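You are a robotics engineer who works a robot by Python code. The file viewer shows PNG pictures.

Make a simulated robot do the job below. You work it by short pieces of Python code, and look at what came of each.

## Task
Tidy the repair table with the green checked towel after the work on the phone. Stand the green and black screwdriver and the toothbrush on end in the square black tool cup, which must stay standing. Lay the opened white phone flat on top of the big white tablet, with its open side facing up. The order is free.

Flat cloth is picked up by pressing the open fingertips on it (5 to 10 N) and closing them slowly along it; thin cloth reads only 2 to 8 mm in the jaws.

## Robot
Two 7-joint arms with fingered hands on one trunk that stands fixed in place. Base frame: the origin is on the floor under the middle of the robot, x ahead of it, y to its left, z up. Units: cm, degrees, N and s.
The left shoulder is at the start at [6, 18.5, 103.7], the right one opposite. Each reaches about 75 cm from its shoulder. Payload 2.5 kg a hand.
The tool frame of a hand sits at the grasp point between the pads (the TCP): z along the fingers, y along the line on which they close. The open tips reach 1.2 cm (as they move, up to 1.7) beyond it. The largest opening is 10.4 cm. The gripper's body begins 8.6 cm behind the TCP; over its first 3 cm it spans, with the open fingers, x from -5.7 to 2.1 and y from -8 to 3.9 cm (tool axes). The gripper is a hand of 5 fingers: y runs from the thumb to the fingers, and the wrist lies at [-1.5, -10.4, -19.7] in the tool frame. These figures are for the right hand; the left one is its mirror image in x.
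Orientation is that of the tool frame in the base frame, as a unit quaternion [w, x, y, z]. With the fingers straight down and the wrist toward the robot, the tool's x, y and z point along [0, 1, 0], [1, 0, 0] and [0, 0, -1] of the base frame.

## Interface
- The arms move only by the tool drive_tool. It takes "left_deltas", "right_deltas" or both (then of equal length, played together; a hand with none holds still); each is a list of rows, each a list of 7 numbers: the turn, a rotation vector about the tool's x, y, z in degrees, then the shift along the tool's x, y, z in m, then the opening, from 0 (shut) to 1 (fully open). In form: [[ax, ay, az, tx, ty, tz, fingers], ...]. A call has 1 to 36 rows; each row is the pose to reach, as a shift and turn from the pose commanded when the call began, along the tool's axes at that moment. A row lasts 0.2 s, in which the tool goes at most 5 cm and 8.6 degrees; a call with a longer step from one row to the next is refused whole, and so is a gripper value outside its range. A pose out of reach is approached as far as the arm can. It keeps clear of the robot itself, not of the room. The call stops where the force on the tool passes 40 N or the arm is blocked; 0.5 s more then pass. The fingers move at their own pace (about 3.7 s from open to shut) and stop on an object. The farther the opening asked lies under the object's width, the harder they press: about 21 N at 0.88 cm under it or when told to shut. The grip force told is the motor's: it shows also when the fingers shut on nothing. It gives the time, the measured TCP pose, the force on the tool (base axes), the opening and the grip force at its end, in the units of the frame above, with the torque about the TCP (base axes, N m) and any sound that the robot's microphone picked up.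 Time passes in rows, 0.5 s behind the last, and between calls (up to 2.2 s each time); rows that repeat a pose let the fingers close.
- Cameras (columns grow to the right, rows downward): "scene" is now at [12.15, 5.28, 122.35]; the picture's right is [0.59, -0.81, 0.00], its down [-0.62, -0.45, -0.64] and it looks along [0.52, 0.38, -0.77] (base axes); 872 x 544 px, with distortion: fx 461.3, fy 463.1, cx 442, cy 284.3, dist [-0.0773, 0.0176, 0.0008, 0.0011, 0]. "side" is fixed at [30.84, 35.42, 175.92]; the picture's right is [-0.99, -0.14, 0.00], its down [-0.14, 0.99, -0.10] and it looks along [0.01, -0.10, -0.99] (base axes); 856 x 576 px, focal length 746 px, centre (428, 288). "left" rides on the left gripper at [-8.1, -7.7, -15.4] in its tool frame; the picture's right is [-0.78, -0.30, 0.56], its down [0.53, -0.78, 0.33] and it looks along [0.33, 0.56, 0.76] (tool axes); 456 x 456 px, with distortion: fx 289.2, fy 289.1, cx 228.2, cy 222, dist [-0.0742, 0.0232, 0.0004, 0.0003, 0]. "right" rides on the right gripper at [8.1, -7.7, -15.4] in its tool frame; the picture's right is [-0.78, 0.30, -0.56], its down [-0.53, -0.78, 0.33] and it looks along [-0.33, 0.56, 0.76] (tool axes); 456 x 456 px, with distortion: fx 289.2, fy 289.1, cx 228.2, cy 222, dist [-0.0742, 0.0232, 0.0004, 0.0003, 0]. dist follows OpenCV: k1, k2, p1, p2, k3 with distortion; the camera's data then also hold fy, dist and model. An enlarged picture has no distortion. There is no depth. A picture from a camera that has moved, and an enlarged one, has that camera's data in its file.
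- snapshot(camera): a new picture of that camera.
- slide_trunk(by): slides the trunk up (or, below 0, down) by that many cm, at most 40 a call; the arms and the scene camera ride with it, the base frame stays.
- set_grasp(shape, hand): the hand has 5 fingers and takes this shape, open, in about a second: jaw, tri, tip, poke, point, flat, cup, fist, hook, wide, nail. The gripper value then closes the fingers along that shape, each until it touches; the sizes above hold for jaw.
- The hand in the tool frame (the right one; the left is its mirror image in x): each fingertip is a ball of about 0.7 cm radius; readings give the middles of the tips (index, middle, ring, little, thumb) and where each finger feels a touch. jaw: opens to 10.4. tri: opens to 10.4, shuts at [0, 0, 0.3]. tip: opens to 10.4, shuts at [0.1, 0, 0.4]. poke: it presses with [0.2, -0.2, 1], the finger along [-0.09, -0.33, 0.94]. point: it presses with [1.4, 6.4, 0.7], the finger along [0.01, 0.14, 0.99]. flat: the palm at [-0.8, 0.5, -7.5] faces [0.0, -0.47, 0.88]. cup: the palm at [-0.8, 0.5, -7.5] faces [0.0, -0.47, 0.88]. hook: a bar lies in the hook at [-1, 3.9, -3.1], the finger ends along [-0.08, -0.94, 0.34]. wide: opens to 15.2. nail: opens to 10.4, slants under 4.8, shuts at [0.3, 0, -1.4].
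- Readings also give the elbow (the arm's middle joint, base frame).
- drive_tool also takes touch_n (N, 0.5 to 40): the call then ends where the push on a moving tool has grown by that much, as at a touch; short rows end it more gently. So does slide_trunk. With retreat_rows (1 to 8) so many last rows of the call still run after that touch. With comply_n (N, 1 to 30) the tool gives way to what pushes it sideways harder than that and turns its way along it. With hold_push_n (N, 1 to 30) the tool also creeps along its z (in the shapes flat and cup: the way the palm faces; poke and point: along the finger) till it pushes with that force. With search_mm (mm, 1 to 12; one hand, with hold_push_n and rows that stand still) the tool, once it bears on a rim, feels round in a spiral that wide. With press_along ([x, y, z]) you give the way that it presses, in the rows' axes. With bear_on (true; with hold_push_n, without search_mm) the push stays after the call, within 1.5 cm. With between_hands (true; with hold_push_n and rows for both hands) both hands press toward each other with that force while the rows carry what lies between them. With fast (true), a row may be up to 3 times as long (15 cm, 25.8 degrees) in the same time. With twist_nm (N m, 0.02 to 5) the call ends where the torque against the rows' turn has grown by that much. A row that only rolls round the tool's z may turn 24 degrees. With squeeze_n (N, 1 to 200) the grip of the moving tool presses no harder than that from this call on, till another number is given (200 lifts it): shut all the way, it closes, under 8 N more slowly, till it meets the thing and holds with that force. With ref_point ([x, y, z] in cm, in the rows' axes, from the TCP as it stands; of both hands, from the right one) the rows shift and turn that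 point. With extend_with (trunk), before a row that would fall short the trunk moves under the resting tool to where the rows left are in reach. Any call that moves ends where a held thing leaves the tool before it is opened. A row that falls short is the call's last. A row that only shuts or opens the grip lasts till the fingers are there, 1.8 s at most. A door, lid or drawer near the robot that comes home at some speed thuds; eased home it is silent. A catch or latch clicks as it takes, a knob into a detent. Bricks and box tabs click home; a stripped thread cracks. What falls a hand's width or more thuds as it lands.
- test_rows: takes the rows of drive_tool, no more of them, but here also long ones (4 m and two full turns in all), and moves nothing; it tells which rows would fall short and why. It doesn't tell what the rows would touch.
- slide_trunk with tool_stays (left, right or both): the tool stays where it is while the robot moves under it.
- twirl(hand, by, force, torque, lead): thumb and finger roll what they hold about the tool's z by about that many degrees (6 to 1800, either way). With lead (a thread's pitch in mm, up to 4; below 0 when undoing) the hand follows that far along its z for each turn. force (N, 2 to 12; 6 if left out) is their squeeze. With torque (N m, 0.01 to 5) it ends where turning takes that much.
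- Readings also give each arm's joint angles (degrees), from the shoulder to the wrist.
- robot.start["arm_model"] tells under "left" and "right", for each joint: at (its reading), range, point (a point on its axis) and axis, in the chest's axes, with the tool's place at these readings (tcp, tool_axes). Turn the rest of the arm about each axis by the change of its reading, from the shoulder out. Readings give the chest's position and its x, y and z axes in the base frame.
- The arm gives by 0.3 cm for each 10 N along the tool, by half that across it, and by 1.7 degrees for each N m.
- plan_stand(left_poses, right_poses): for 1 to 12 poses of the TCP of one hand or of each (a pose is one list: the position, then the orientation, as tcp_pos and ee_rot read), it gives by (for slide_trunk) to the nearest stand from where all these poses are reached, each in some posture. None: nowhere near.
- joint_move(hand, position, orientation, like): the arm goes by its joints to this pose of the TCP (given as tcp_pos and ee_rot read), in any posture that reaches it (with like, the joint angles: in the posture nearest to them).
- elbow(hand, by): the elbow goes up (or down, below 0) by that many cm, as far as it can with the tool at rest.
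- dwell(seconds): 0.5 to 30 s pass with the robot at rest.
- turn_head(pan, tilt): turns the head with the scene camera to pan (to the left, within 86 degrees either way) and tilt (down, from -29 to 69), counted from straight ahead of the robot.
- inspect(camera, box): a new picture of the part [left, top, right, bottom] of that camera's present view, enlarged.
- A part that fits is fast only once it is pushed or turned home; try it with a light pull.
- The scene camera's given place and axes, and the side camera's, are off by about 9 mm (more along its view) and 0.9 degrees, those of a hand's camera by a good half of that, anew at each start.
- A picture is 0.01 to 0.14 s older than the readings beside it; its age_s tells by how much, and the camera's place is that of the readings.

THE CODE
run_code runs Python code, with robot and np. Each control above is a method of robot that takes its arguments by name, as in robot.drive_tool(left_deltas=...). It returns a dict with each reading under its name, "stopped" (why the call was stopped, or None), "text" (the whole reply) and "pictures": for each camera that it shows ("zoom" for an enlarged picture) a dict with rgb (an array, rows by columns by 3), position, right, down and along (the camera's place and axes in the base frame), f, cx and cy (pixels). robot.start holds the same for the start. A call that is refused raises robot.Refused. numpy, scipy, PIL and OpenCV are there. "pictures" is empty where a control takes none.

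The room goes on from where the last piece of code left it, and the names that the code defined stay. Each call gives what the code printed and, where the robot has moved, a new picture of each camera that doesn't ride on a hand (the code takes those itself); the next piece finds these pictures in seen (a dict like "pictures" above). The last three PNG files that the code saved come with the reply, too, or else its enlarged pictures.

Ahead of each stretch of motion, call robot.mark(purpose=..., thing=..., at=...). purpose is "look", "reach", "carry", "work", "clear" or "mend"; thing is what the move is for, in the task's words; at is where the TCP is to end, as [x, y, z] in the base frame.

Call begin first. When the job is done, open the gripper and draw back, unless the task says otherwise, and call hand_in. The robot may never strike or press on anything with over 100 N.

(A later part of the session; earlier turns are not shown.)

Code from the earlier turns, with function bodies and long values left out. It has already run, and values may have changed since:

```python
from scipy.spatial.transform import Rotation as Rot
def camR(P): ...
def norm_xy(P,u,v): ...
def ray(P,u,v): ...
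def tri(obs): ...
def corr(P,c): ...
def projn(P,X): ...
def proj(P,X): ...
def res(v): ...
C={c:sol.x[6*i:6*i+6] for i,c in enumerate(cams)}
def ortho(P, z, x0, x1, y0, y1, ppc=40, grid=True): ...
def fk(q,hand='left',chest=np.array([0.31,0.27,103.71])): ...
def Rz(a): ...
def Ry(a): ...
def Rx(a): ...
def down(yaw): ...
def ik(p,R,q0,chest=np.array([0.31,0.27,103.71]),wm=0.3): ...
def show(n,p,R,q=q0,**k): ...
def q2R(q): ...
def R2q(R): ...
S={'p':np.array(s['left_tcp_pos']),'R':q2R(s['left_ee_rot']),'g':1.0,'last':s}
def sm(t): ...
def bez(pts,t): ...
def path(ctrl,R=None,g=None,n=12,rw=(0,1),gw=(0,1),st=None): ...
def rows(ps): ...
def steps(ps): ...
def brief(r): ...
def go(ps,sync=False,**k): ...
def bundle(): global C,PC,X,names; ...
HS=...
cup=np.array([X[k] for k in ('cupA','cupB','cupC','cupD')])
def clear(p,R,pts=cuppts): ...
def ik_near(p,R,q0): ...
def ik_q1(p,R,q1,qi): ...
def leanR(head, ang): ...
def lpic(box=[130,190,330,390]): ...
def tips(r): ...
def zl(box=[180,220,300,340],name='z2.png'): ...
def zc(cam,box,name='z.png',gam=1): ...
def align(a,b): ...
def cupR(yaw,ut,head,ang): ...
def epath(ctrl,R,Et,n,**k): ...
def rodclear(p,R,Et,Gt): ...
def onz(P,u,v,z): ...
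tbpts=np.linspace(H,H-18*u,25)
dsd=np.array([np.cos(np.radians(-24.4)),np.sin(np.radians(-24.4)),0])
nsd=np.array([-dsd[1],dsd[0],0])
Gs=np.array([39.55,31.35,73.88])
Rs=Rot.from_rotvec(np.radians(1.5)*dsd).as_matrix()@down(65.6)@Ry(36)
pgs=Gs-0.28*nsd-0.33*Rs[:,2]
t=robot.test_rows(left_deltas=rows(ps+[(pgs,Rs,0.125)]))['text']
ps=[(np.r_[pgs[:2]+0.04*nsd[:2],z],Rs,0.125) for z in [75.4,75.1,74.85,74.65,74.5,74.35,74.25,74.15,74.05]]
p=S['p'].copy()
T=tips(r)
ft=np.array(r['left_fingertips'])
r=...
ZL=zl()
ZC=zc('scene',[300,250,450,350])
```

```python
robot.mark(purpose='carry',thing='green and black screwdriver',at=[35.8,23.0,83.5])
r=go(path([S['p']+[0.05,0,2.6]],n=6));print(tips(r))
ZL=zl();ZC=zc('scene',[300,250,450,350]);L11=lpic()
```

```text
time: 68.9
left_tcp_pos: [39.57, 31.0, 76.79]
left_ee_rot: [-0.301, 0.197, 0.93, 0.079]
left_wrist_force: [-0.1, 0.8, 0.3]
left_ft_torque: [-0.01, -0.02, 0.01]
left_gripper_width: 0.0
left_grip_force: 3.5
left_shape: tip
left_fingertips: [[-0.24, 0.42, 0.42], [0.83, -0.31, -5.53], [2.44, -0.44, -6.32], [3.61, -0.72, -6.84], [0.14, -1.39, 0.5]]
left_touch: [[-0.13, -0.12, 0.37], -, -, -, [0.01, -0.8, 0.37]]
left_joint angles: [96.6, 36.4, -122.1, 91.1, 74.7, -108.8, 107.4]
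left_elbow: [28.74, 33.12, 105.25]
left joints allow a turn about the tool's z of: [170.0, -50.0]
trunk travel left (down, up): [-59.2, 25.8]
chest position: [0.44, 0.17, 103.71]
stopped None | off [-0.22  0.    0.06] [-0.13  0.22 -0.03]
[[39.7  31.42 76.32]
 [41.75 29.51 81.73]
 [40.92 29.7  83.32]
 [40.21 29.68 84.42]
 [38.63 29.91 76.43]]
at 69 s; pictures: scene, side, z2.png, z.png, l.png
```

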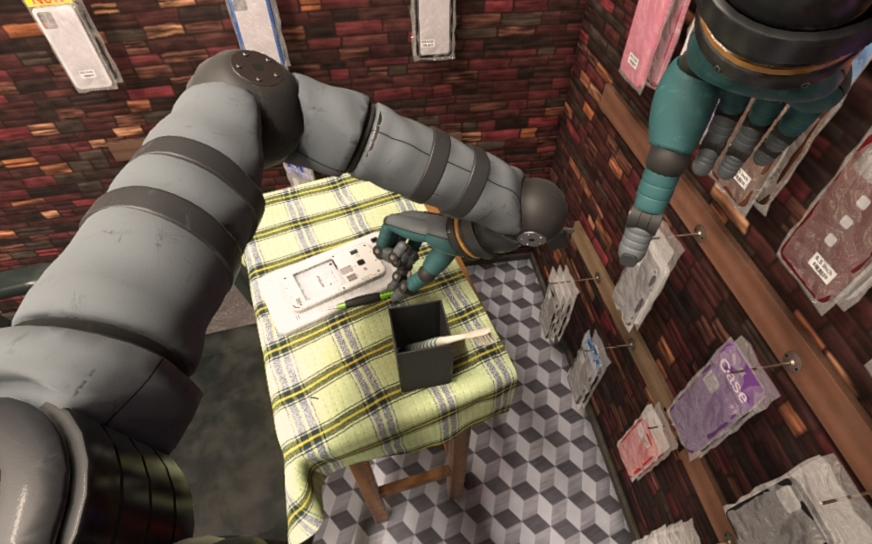

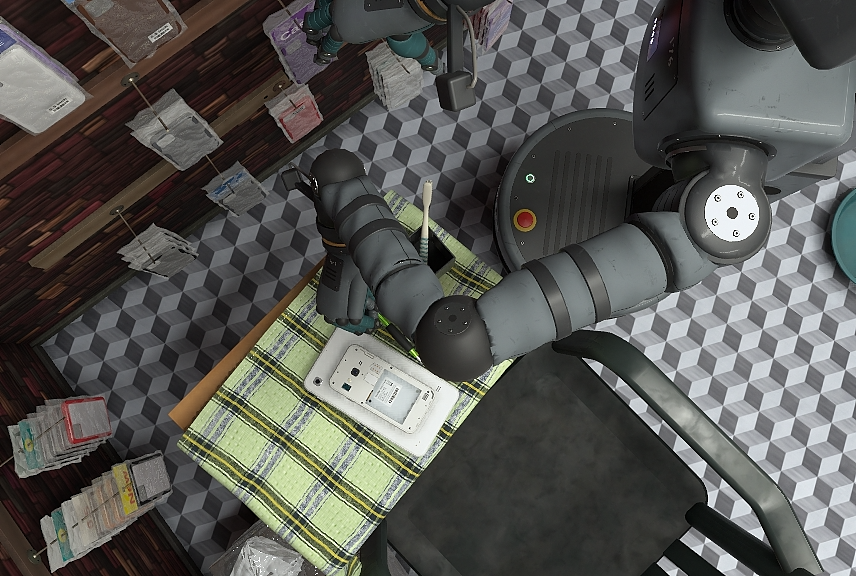

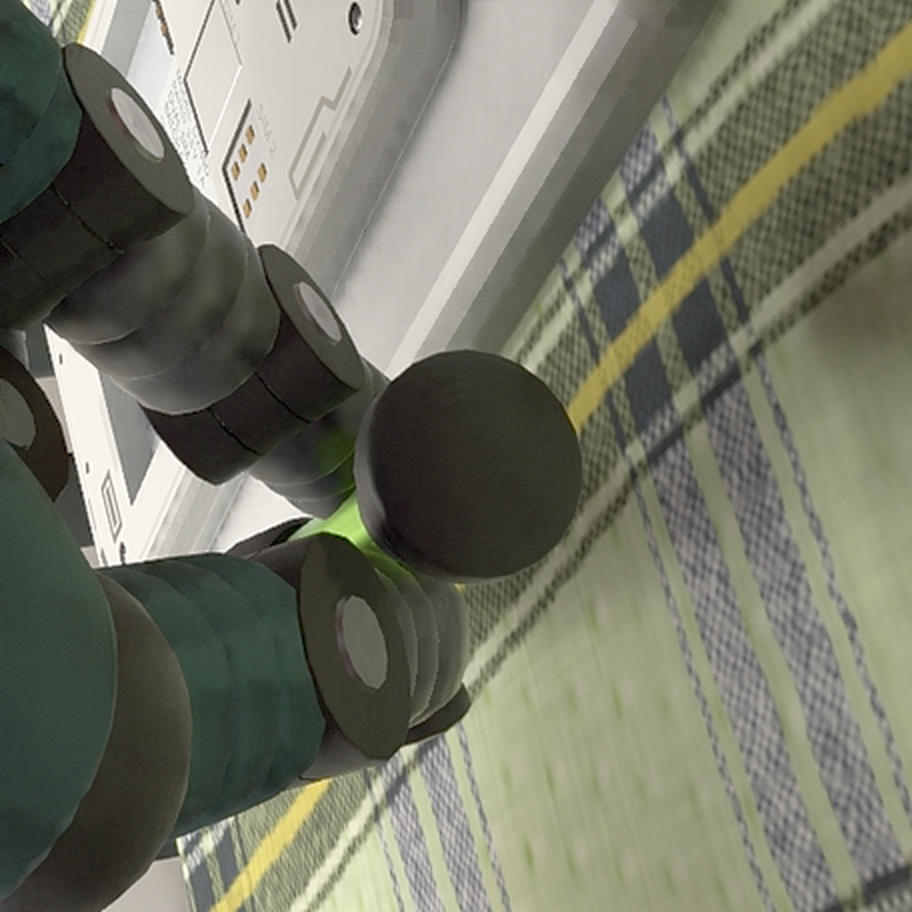

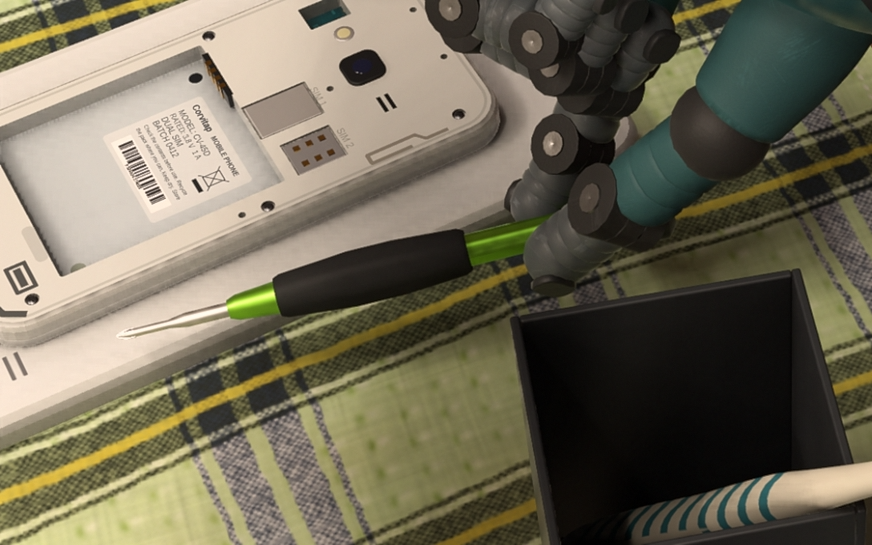

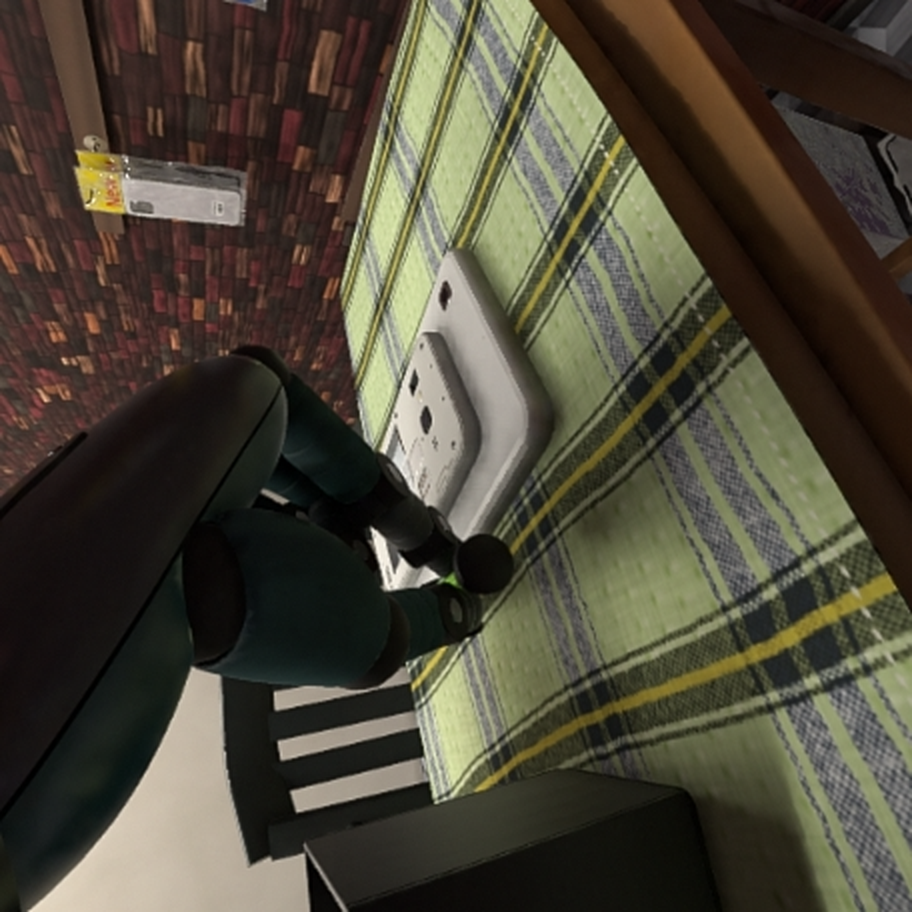

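```python
ZS=zc('side',[350,300,450,375],'s.png',gam=0.7)
```

```text
at 69 s; pictures: s.png
```

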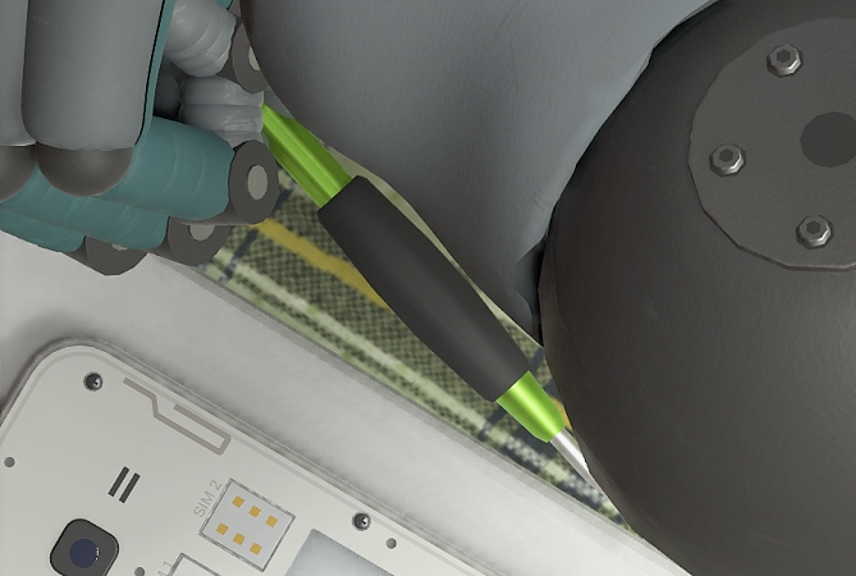

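```python
a,b=corr(ZC,C['scene']),corr(ZS,C['side'])
K,e=tri([(a,229,310),(b,555,435)]);K1,e1=tri([(a,467,248),(b,338,193)])
mp,mR=np.array(r['left_tcp_pos']),q2R(r['left_ee_rot'])
u=(K-K1)/np.linalg.norm(K-K1);E=K+2.55*u
Gt=np.array([-0.05,-0.47,0.4]);G=mp+mR@Gt
print(K,K1,e,e1,u,E,G,(E-G)/np.linalg.norm(E-G),np.linalg.norm(E-G),proj(a,E))
Et=mR.T@(E-mp);Ls=np.linalg.norm(Et-Gt);ut=(Et-Gt)/Ls;print(Et,ut)
HS[14]=[-0.2,0.7,0.45,0.8];HS[10]=[0.1,-1.5,0.5,0.8];HS[15]=[-0.2,1.3,-0.9,1.0];HS[16]=[-.5,2.6,-3.2,1.1]
for yaw in (-15,-25,-35):
    Rc=cupR(yaw,ut,4,4);Rf=cupR(yaw,ut,4,9)
    ps=epath([[31.5,37,81],[33.5,33,86.5],[35.7,23.7,86],[35.8,22.75,83.3]],Rc,Et,28,rw=(0.06,.96))
    pf=np.array([35.8,22.75,73.4])-Rf@Et
    print(yaw,steps(ps),min(rodclear(p,R_,Et,Gt) for p,R_,g in ps),min(clear(p,R_) for p,R_,g in ps),min(clear(p,R_,tbpts) for p,R_,g in ps),'final',pf,clear(pf,Rf),clear(pf,Rf,tbpts))
    print(robot.test_rows(left_deltas=rows(ps+[(pf,Rf,0)]))['text'])
```

```text
[33.33 35.43 75.9 ] [37.59 31.81 76.56] [np.float64(0.010148034116581921), np.float64(0.0101480341165812)] [np.float64(0.004223297605340502), np.float64(0.004223297605339499)] [-0.76  0.64 -0.12] [31.4  37.06 75.6 ] [39.2  30.66 76.42] [-0.77  0.63 -0.08] 10.127536378439515 [119.8  338.61]
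[7.29 2.1  6.89] [0.72 0.25 0.64]
-15 (np.float64(1.6252734752442946), np.float64(6.179950146517875)) 2.3 (2.5, 11) (5.7, 11) final [37.97 23.06 83.41] (0.5, 14) (3.7, 10)
every row is in reach
left fingertips at the last pose, as now bent (base frame): [[38.0, 22.5, 83.1], [39.9, 27.5, 86.0], [39.8, 29.2, 85.4], [39.7, 30.3, 84.9], [36.4, 23.1, 83.4]]
-25 (np.float64(1.6366125725563763), np.float64(6.521046203620991)) 2.3 (2.4, 11) (5.7, 11) final [37.99 22.95 83.41] (0.5, 14) (3.8, 10)
every row is in reach
left fingertips at the last pose, as now bent (base frame): [[38.0, 22.4, 83.1], [40.6, 27.0, 85.9], [40.9, 28.7, 85.2], [41.0, 29.8, 84.7], [36.5, 23.2, 83.4]]
-35 (np.float64(1.6487073408399833), np.float64(6.8858382068593915)) 2.3 (2.2, 11) (5.7, 11) final [38.   22.85 83.41] (0.6, 14) (4.0, 10)
every row is in reach
left fingertips at the last pose, as now bent (base frame): [[37.9, 22.2, 83.1], [41.3, 26.5, 85.8], [41.8, 28.0, 85.1], [42.1, 29.1, 84.6], [36.6, 23.4, 83.4]]
at 69 s; pictures: scene, side
```

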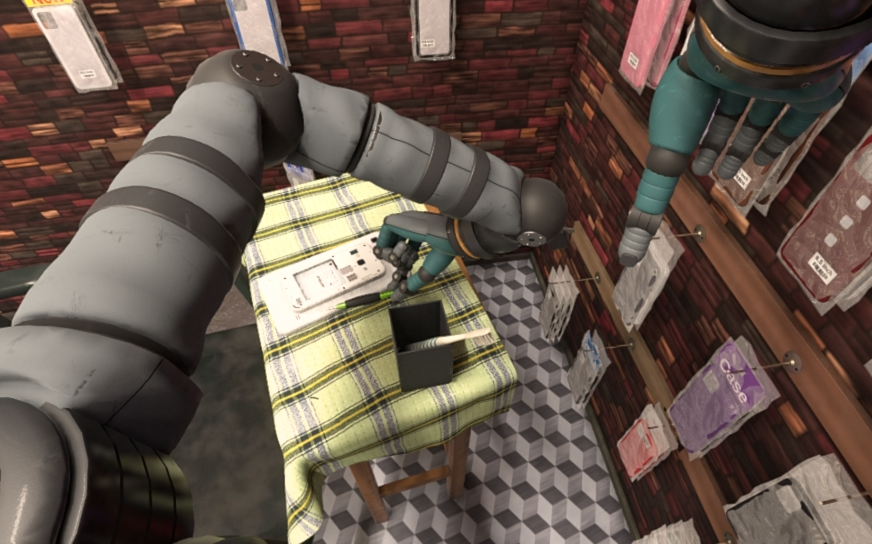

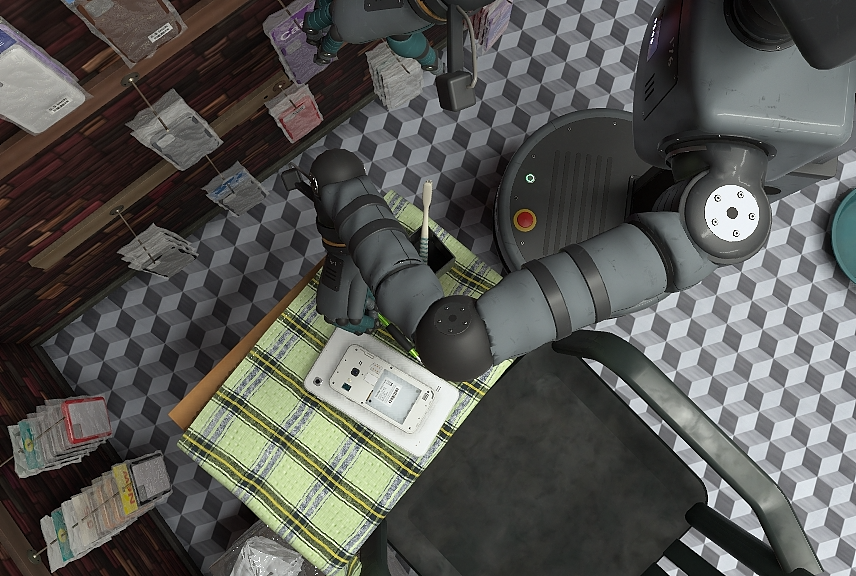

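```python
Rc=cupR(-20,ut,4,4)
ps=epath([[31.5,37,83],[33.5,33,87],[35.7,23.7,86],[35.8,22.75,83.3]],Rc,Et,26,rw=(0.06,.96))
print(steps(ps),min(rodclear(p,R_,Et,Gt) for p,R_,g in ps[:-4]),min(clear(p,R_) for p,R_,g in ps))
t=robot.test_rows(left_deltas=rows(ps))['text'];assert t.startswith('every')
robot.mark(purpose='carry',thing='green and black screwdriver',at=[37.9,23.0,83.4])
r=go(ps)
ZL=zl();ZC=zc('scene',[360,220,520,400],gam=0.7);ZS=zc('side',[350,190,490,300],'s.png',gam=0.7)
```

```text
(np.float64(1.75627663868631), np.float64(6.834144609859161)) 2.6 (2.6, 11)
time: 74.4
left_tcp_pos: [36.9, 22.96, 93.3]
left_ee_rot: [0.124, 0.693, 0.571, -0.423]
left_wrist_force: [-0.7, 0.1, 0.7]
left_ft_torque: [-0.02, -0.03, -0.01]
left_gripper_width: 0.0
left_grip_force: 3.5
left_shape: tip
left_fingertips: [[-0.24, 0.42, 0.42], [0.83, -0.31, -5.53], [2.44, -0.44, -6.32], [3.61, -0.72, -6.84], [0.14, -1.39, 0.5]]
left_touch: [[-0.1, -0.05, 0.47], -, -, -, [0.01, -0.82, 0.43]]
left_joint angles: [102.5, 83.1, -95.2, 99.2, 134.1, -73.0, 17.2]
left_elbow: [11.18, 44.64, 104.4]
left joints allow a turn about the tool's z of: [90.0, -120.0]
trunk travel left (down, up): [-59.2, 25.8]
chest position: [0.32, 0.15, 103.68]
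stopped None | off [-0.2   0.02 -0.16] [-0.34  0.15  0.04]
at 74 s; pictures: scene, side, z2.png, z.png, s.png
```

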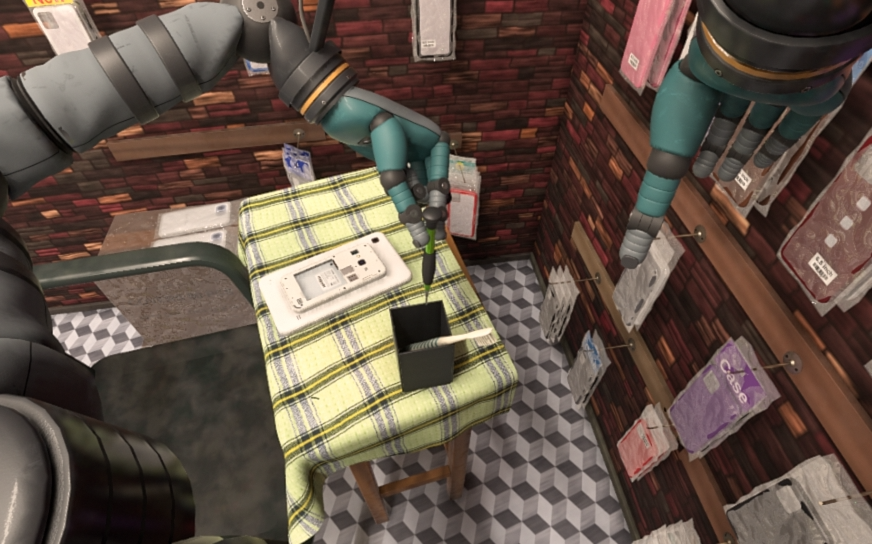

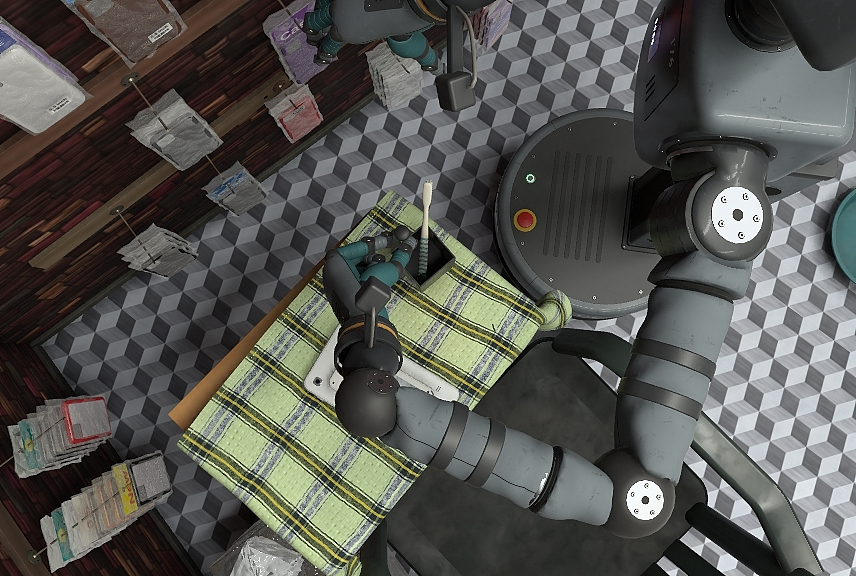

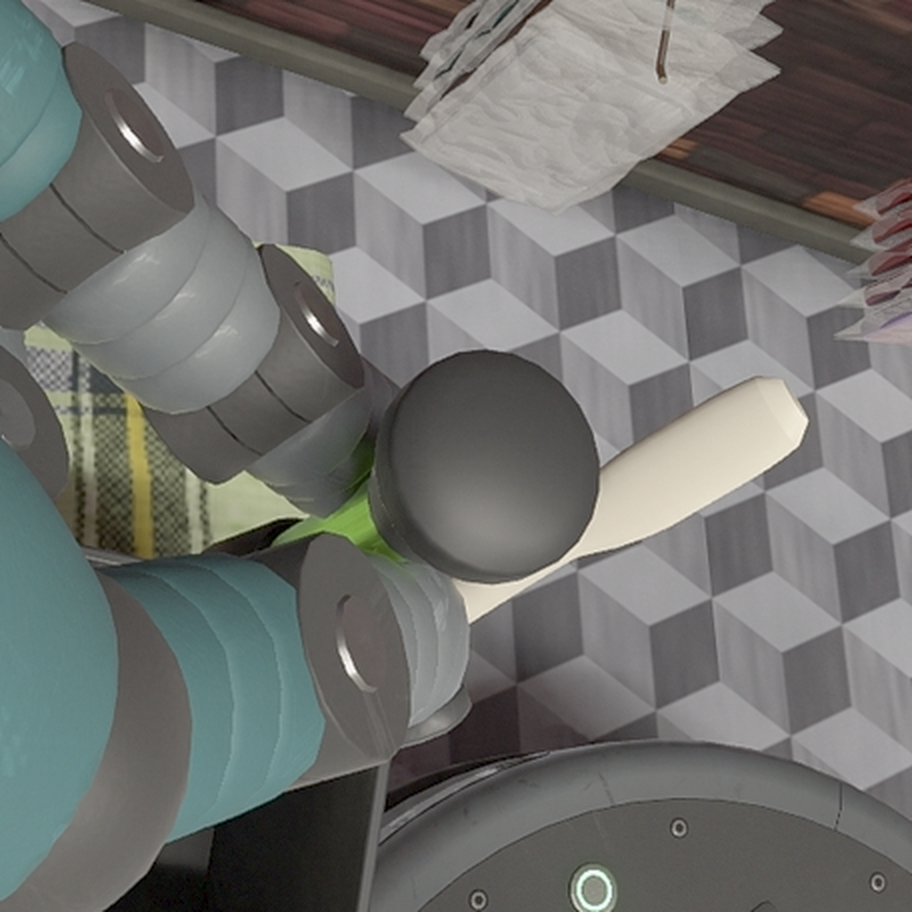

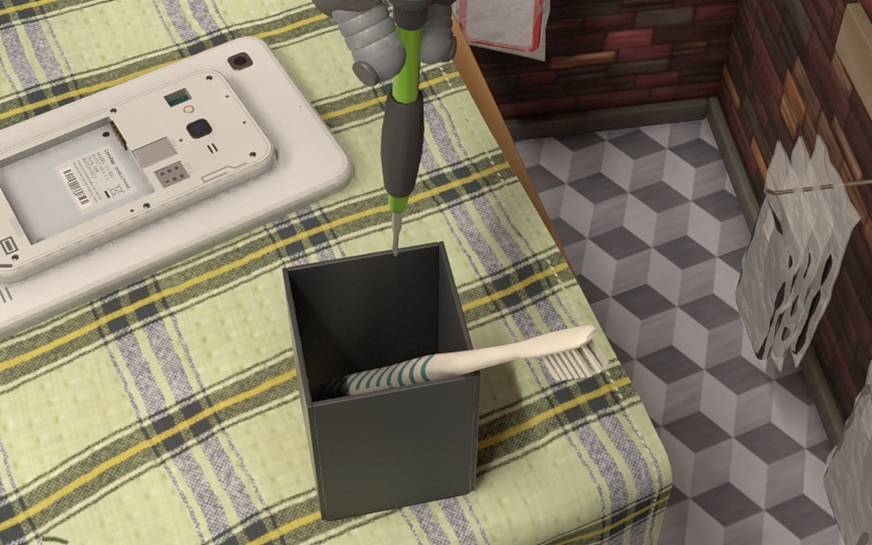

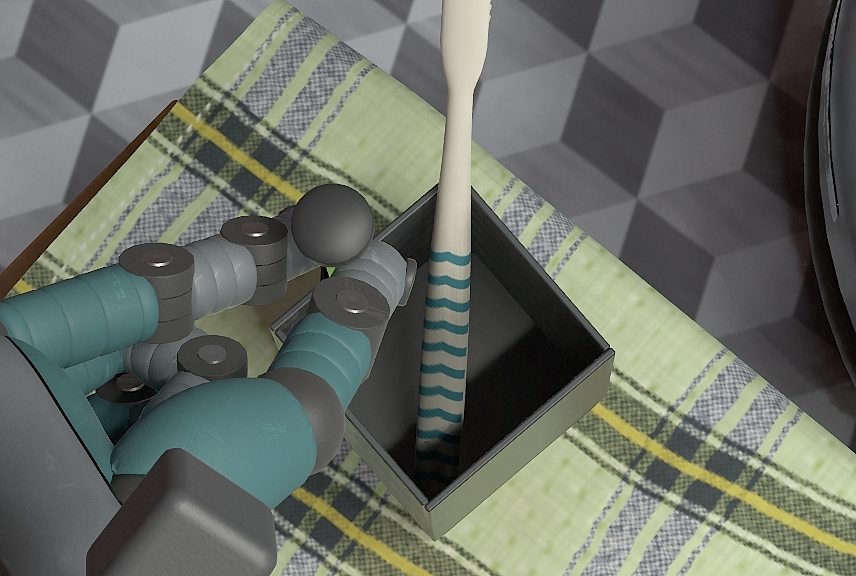

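```python
mp,mR=np.array(r['left_tcp_pos']),q2R(r['left_ee_rot'])
a=corr(ZC,C['scene']);G=mp+mR@Gt
o,d=ray(a,394,256)
b=d@(G-o);t=b+np.sqrt(b*b-((G-o)@(G-o)-Ls**2));E=o+t*d
Hc=onz(corr(ZS,C['side']),333,224,G[2]+2.7)
print('G',G,proj(a,G),'E',E,'old',mp+mR@Et,'cap',Hc,'by cap',G+(G-Hc)/np.linalg.norm(G-Hc)*Ls)
Et=mR.T@(E-mp);ut=(Et-Gt)/Ls
Rf=leanR(3,8.5)@align(S['R']@ut,np.array([0,0,-1.]))@S['R']
ps=epath([[35.8,22.7,80.5],[35.8,22.7,73.4]],Rf,Et,14,rw=(0,.9))
def wall(P): # distance inside the inner walls
    out=[]
    for i in range(4):
        e=cup[(i+1)%4,:2]-cup[i,:2];n=np.array([e[1],-e[0]])/np.linalg.norm(e);out.append((P[:2]-cup[i,:2])@n-0.2)
    return min(out)
prof=[(0,.1),(2.5,.3),(3.5,.5),(5.5,.68),(7,.62),(8.1,.52),(8.3,.42),(10,.42)]
for p,R_,g in ps:
    pts=[(p+R_@(Et-ut*l),rr) for l,rr in prof]
    print(p,'wall %.2f'%min([wall(P)-rr for P,rr in pts if P[2]<82.2] or [9]),'tb %.2f'%min(np.linalg.norm(tbpts-P,axis=1).min()-rr-0.62 for P,rr in pts),clear(p,R_))
print(robot.test_rows(left_deltas=rows(ps))['text'])
```

```text
G [36.3  22.81 93.24] [406.72  48.15] E [35.94 23.24 83.13] old [35.65 22.78 83.13] cap [36.26 22.45 95.94] by cap [36.47 24.18 83.2 ]
[37.11 22.94 93.38] wall 9.00 tb 3.42 (10.5, 14)
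[37.15 22.92 93.13] wall 9.00 tb 3.24 (10.2, 14)
[37.2  22.9  92.73] wall 9.00 tb 2.96 (9.8, 14)
[37.26 22.88 92.16] wall 1.15 tb 2.60 (9.2, 14)
[37.34 22.86 91.43] wall 1.23 tb 2.16 (8.5, 14)
[37.43 22.85 90.54] wall 1.31 tb 1.69 (7.6, 14)
[37.52 22.85 89.51] wall 1.03 tb 1.27 (6.6, 14)
[37.62 22.86 88.39] wall 0.72 tb 1.04 (5.5, 14)
[37.71 22.87 87.22] wall 0.70 tb 1.12 (4.3, 14)
[37.79 22.89 86.07] wall 0.30 tb 1.14 (3.2, 14)
[37.85 22.91 85.03] wall 0.18 tb 1.09 (2.1, 14)
[37.89 22.92 84.18] wall 0.15 tb 1.12 (1.3, 14)
[37.9  22.93 83.61] wall 0.15 tb 1.22 (0.7, 14)
[37.9  22.93 83.4 ] wall 0.15 tb 1.26 (0.5, 14)
every row is in reach
left fingertips at the last pose, as now bent (base frame): [[37.9, 22.3, 83.1], [40.2, 27.3, 85.7], [40.3, 29.0, 85.0], [40.3, 30.1, 84.5], [36.4, 23.1, 83.4]]
at 74 s; pictures: scene, side
```

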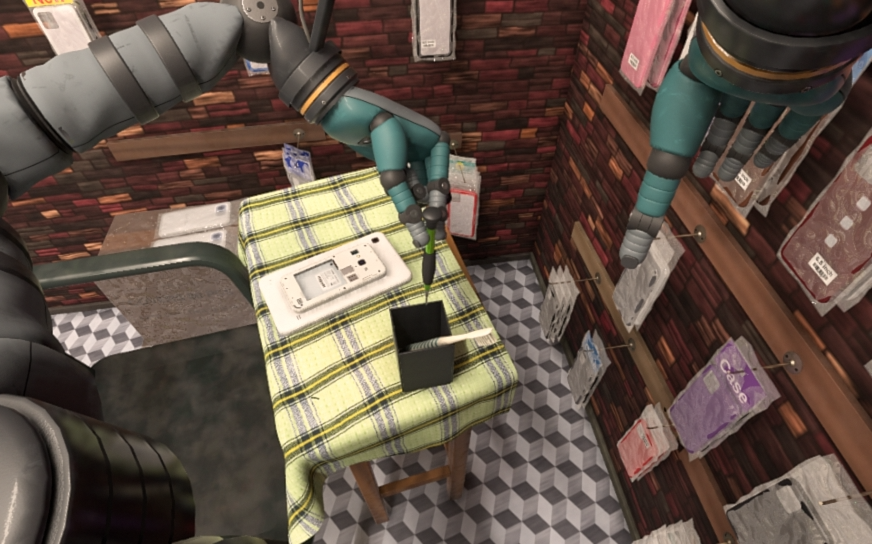

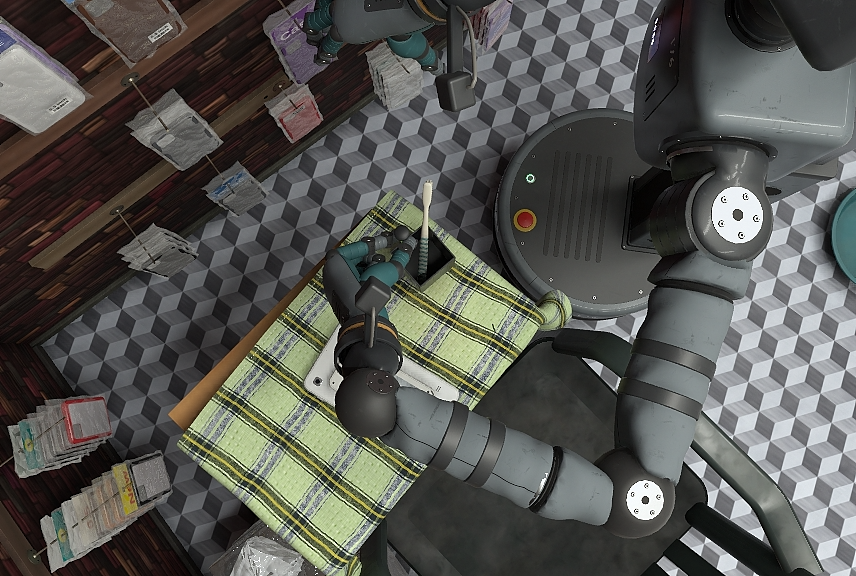

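```python
Rf=leanR(3,8)@align(S['R']@ut,np.array([0,0,-1.]))@S['R']
ps=epath([[35.7,22.65,80.5],[35.72,22.68,73.35]],Rf,Et,14,rw=(0,1))
r=go(ps,touch_n=1.5);print(tips(r))
ZL=zl();ZC=zc('scene',[370,260,510,400],gam=0.6);ZS=zc('side',[350,190,490,300],'s.png',gam=0.7)
```

```text
time: 79.2
left_tcp_pos: [37.67, 22.95, 83.38]
left_ee_rot: [0.115, 0.667, 0.567, -0.47]
left_wrist_force: [0.6, 0.3, 1.2]
left_ft_torque: [0.0, 0.03, 0.0]
left_gripper_width: 0.0
left_grip_force: 2.9
left_shape: tip
left_fingertips: [[-0.24, 0.42, 0.42], [0.83, -0.31, -5.53], [2.44, -0.44, -6.32], [3.61, -0.72, -6.84], [0.14, -1.39, 0.5]]
left_touch: [[-0.11, -0.07, 0.45], -, -, -, [-0.05, -0.84, 0.47]]
left_joint angles: [92.2, 78.0, -106.7, 91.8, 141.2, -63.1, 2.2]
left_elbow: [13.71, 44.64, 103.28]
left joints allow a turn about the tool's z of: [80.0, -130.0]
trunk travel left (down, up): [-59.2, 25.8]
chest position: [0.32, 0.14, 103.7]
stopped None | off [-0.06  0.05  0.01] [-0.49 -0.01  0.15]
[[37.84 22.37 83.18]
 [40.08 27.38 85.81]
 [40.22 29.01 85.06]
 [40.14 30.22 84.56]
 [36.21 23.16 83.54]]
at 79 s; pictures: scene, side, z2.png, z.png, s.png
```

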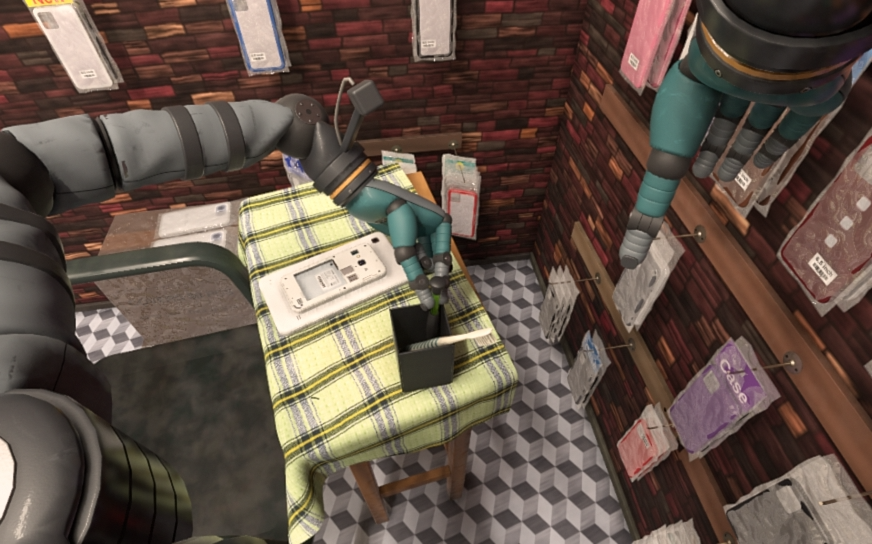

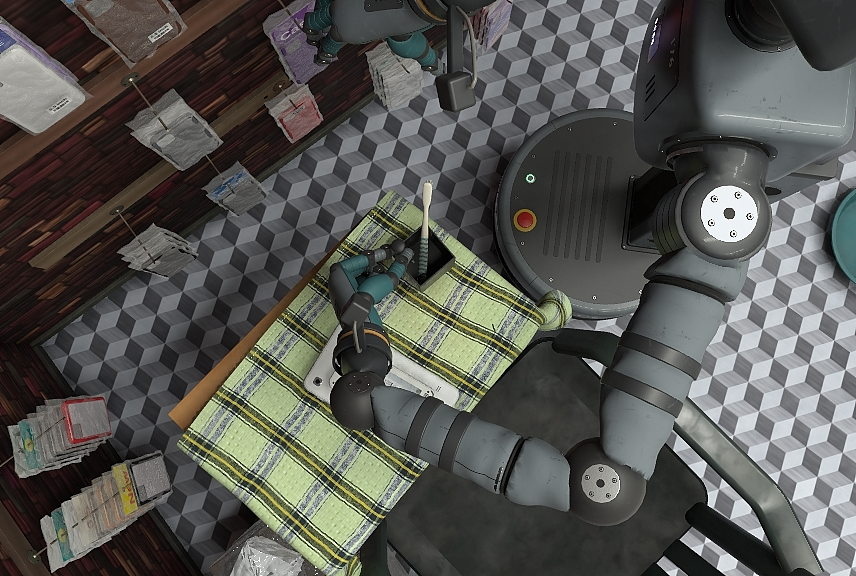

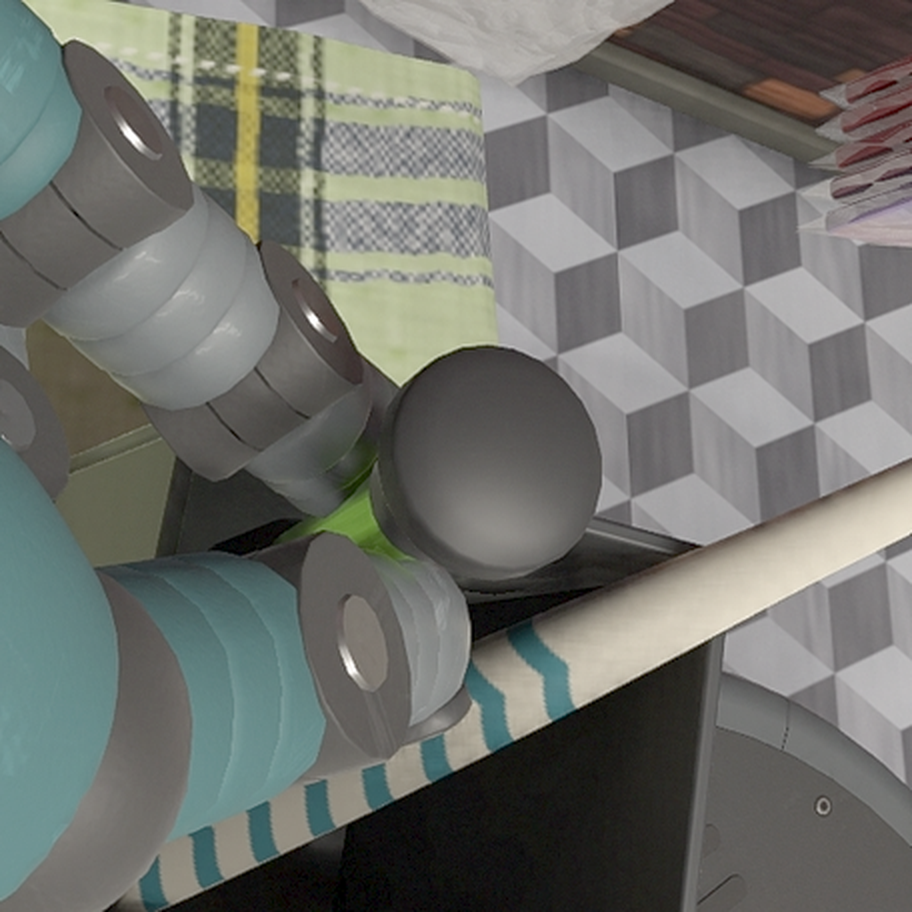

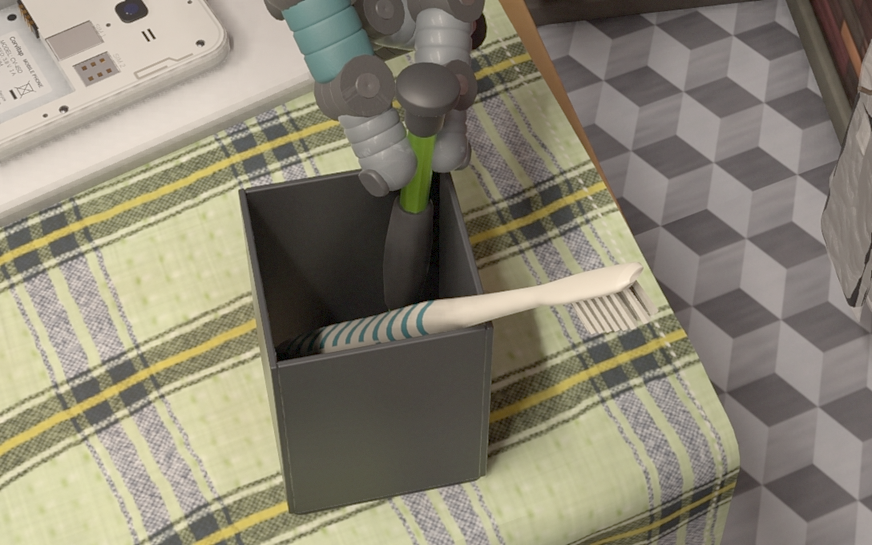

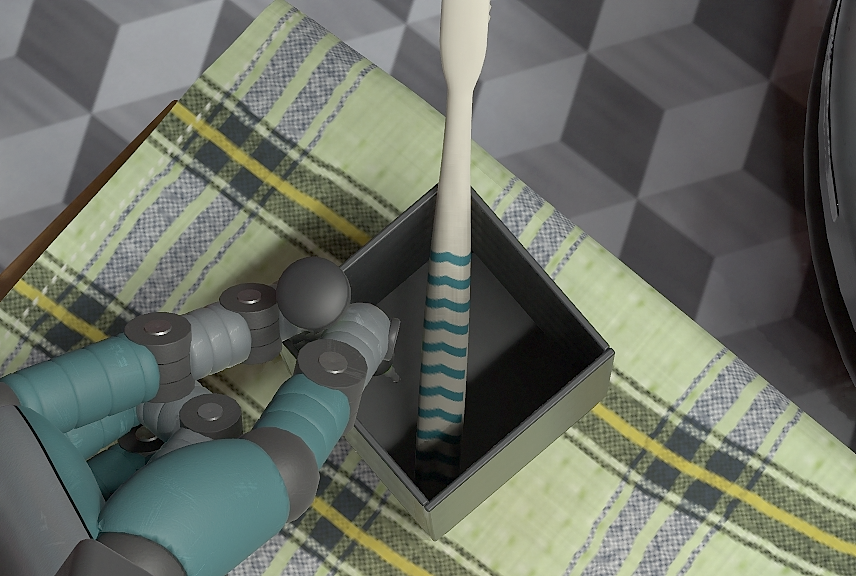

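```python
pe=np.array([39.0,34.0,94.0])
robot.mark(purpose='clear',thing='green and black screwdriver',at=pe.tolist())
p0=[(S['p'].copy(),S['R'],0.24)]
ps=p0+path([S['p']+[1.6,4.0,1.0],[40,31,88],pe],g=1.0,n=14,st=p0[-1],gw=(0.25,1))
print([clear(p,R_)[0] for p,R_,g in ps])
t=robot.test_rows(left_deltas=rows(ps))['text'];assert t.startswith('every'),t
r=go(ps)
ZC=zc('scene',[250,220,520,400],gam=0.7);ZS=zc('side',[350,170,490,300],'s.png',gam=0.7);L12=lpic()
```

```text
[0.5, 0.5, 0.6, 1.1, 1.9, 3.1, 4.5, 5.9, 7.5, 9.0, 10.5, 11.8, 12.8, 13.5, 13.8]
time: 83.6
left_tcp_pos: [38.68, 33.88, 93.97]
left_ee_rot: [0.115, 0.667, 0.567, -0.47]
left_wrist_force: [-0.3, -0.3, 0.9]
left_ft_torque: [0.01, 0.04, 0.0]
left_gripper_width: 9.4
left_grip_force: 0.0
left_shape: tip
left_fingertips: [[0.01, 5.63, 0.34], [0.88, -0.29, -4.63], [2.52, -0.74, -5.61], [3.69, -0.77, -6.24], [0.0, -5.87, 0.15]]
left_joint angles: [101.6, 75.0, -96.9, 62.2, 139.9, -95.9, 0.2]
left_elbow: [14.64, 44.14, 105.4]
left joints allow a turn about the tool's z of: [40.0, -90.0]
trunk travel left (down, up): [-59.2, 25.8]
chest position: [0.34, 0.18, 103.7]
stopped None | off [-0.32 -0.12 -0.03] [-0.49 -0.01  0.15]
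at 84 s; pictures: scene, side, z.png, s.png, l.png
```

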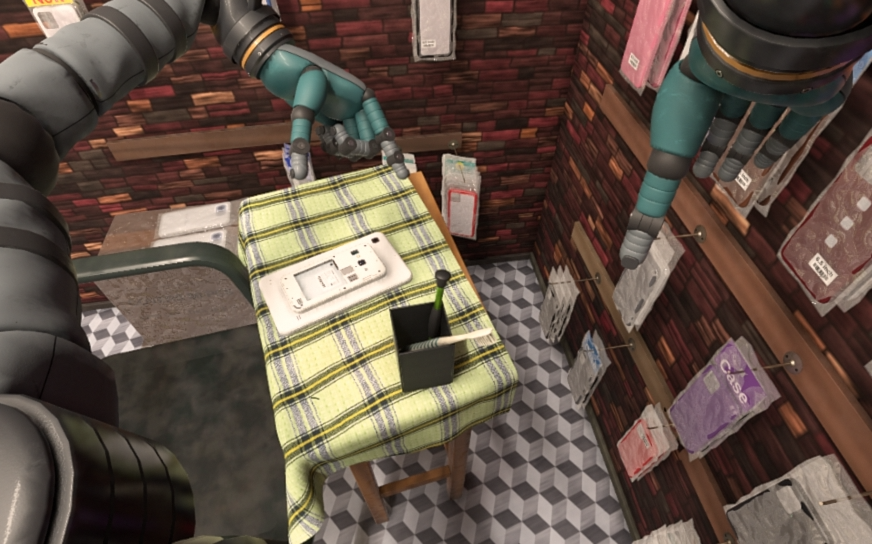

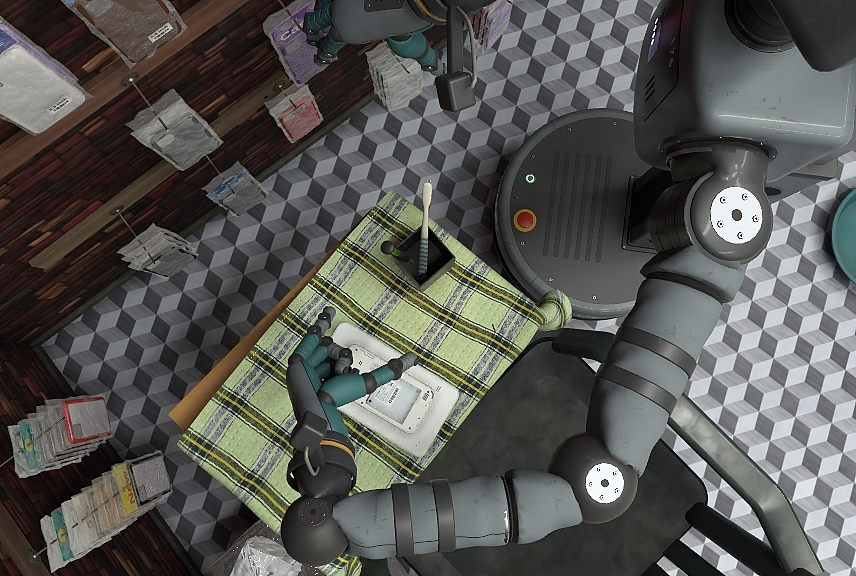

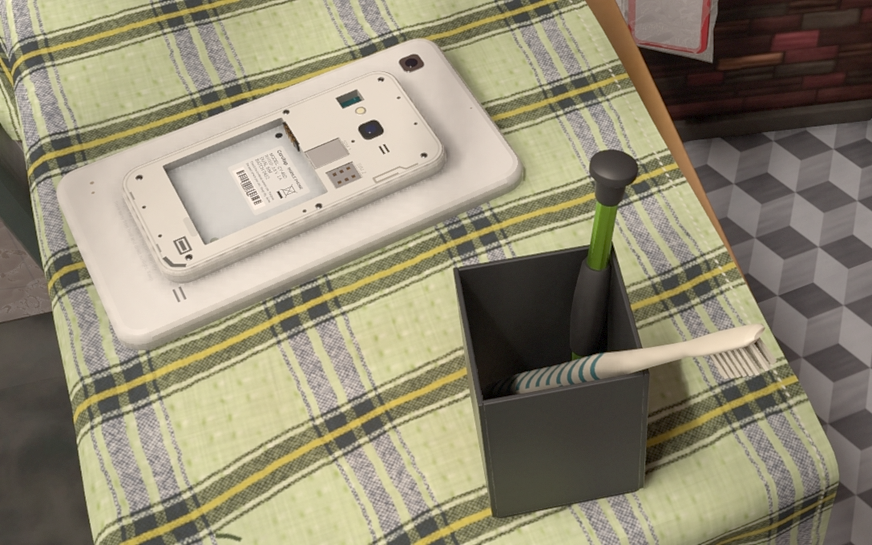

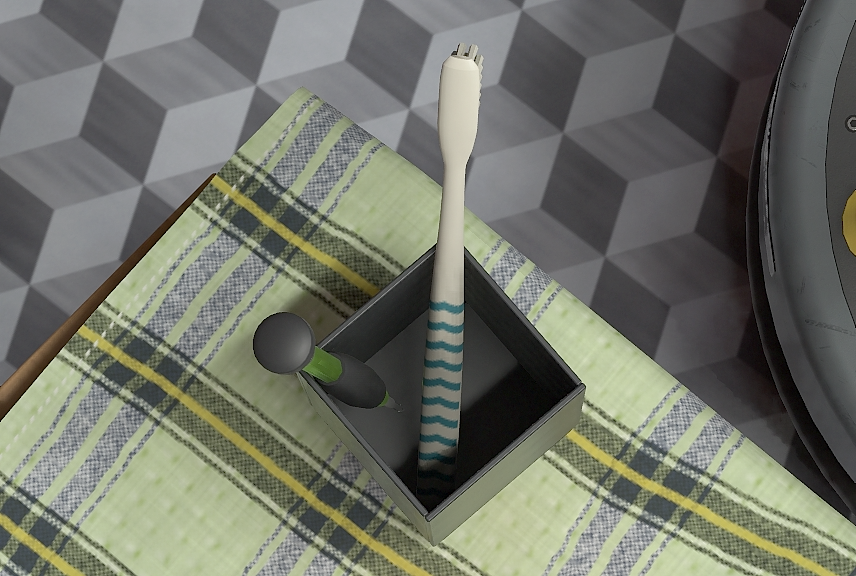

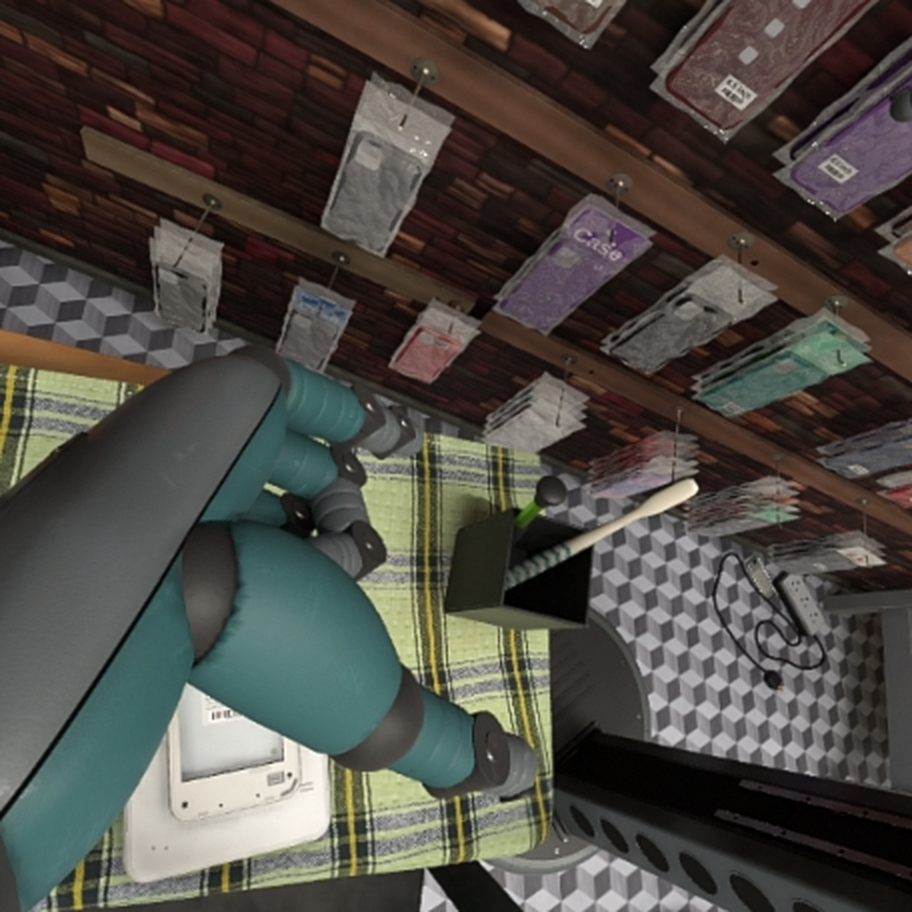

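```python
a,b=corr(ZC,C['scene']),corr(ZS,C['side'])
H,e=tri([(a,760,329),(b,461,63)]);M,e2=tri([(a,598,366),(b,447,307)]);N,e3=tri([(a,688,348),(b,455,168)])
print(H,M,N,e,e2,e3)
cap,e=tri([(a,614,168),(b,284,342)]);print('cap',cap,'tip',onz(b,400,411,73.4))
ZC2=zc('scene',[420,310,500,365],gam=0.7);ZS2=zc('side',[385,175,470,245],'s.png',gam=0.7)
SL=dict(S)
S={'p':np.array(r['right_tcp_pos']),'R':q2R(r['right_ee_rot']),'g':1.0,'last':r};print(S['p'],r['right_joint angles'])
utb=(H-np.array([33.98,25.6,74.0]));utb/=np.linalg.norm(utb);print(utb,np.degrees(np.arccos(utb[2])))
Gn=H-5.3*utb;print(Gn)
Rn=down(3)@Ry(88);pn=Gn-0.35*Rn[:,2]
ps=path([[38,7,92],[34.8,8.5,83.6],pn-3*Rn[:,2]],Rn,0.22,n=20,rw=(0,.85),gw=(0,.8))
Rn2=leanR(93,30)@Rn
print(steps(ps));print(robot.test_rows(right_deltas=rows(ps+[(pn,Rn,.2),(pn+[0,1,2.5],Rn2,.2),(pn+[0,-8,8],Rn2,.2)]))['text'])
```

```text
[34.62 14.78 87.53] [34.25 20.45 80.7 ] [34.48 17.09 84.58] [np.float64(0.06115072584135701), np.float64(0.061150725841368256)] [np.float64(0.03904347828760093), np.float64(0.03904347828759862)] [np.float64(0.03384564224922192), np.float64(0.03384564224922701)]
cap [38.37 22.82 85.93] tip [35.53 22.71 73.4 ]
[ 40.71   6.52 102.72] [120.4, 8.2, -81.3, 95.4, -95.9, 98.3, -93.8]
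[ 0.04 -0.62  0.78] 38.68482193297348
[34.42 18.09 83.4 ]
(np.float64(1.9329570665280007), np.float64(7.7662863369454165))
right hand would fall short: row 22, 23 (row 22: the arm would meet the robot's body; short by 1.1 cm and 13.0 degrees; another posture of the arm reaches the last pose; with extend_with the robot looks for a place from which the rows are in reach)
right fingertips at the last pose, as now bent (base frame): [[40.1, 10.4, 91.8], [40.3, 9.6, 90.3], [40.3, 8.4, 89.1], [40.3, 6.0, 88.8], [28.5, 9.4, 91.3]]
at 87 s; pictures: scene, side, z.png, s.png
```

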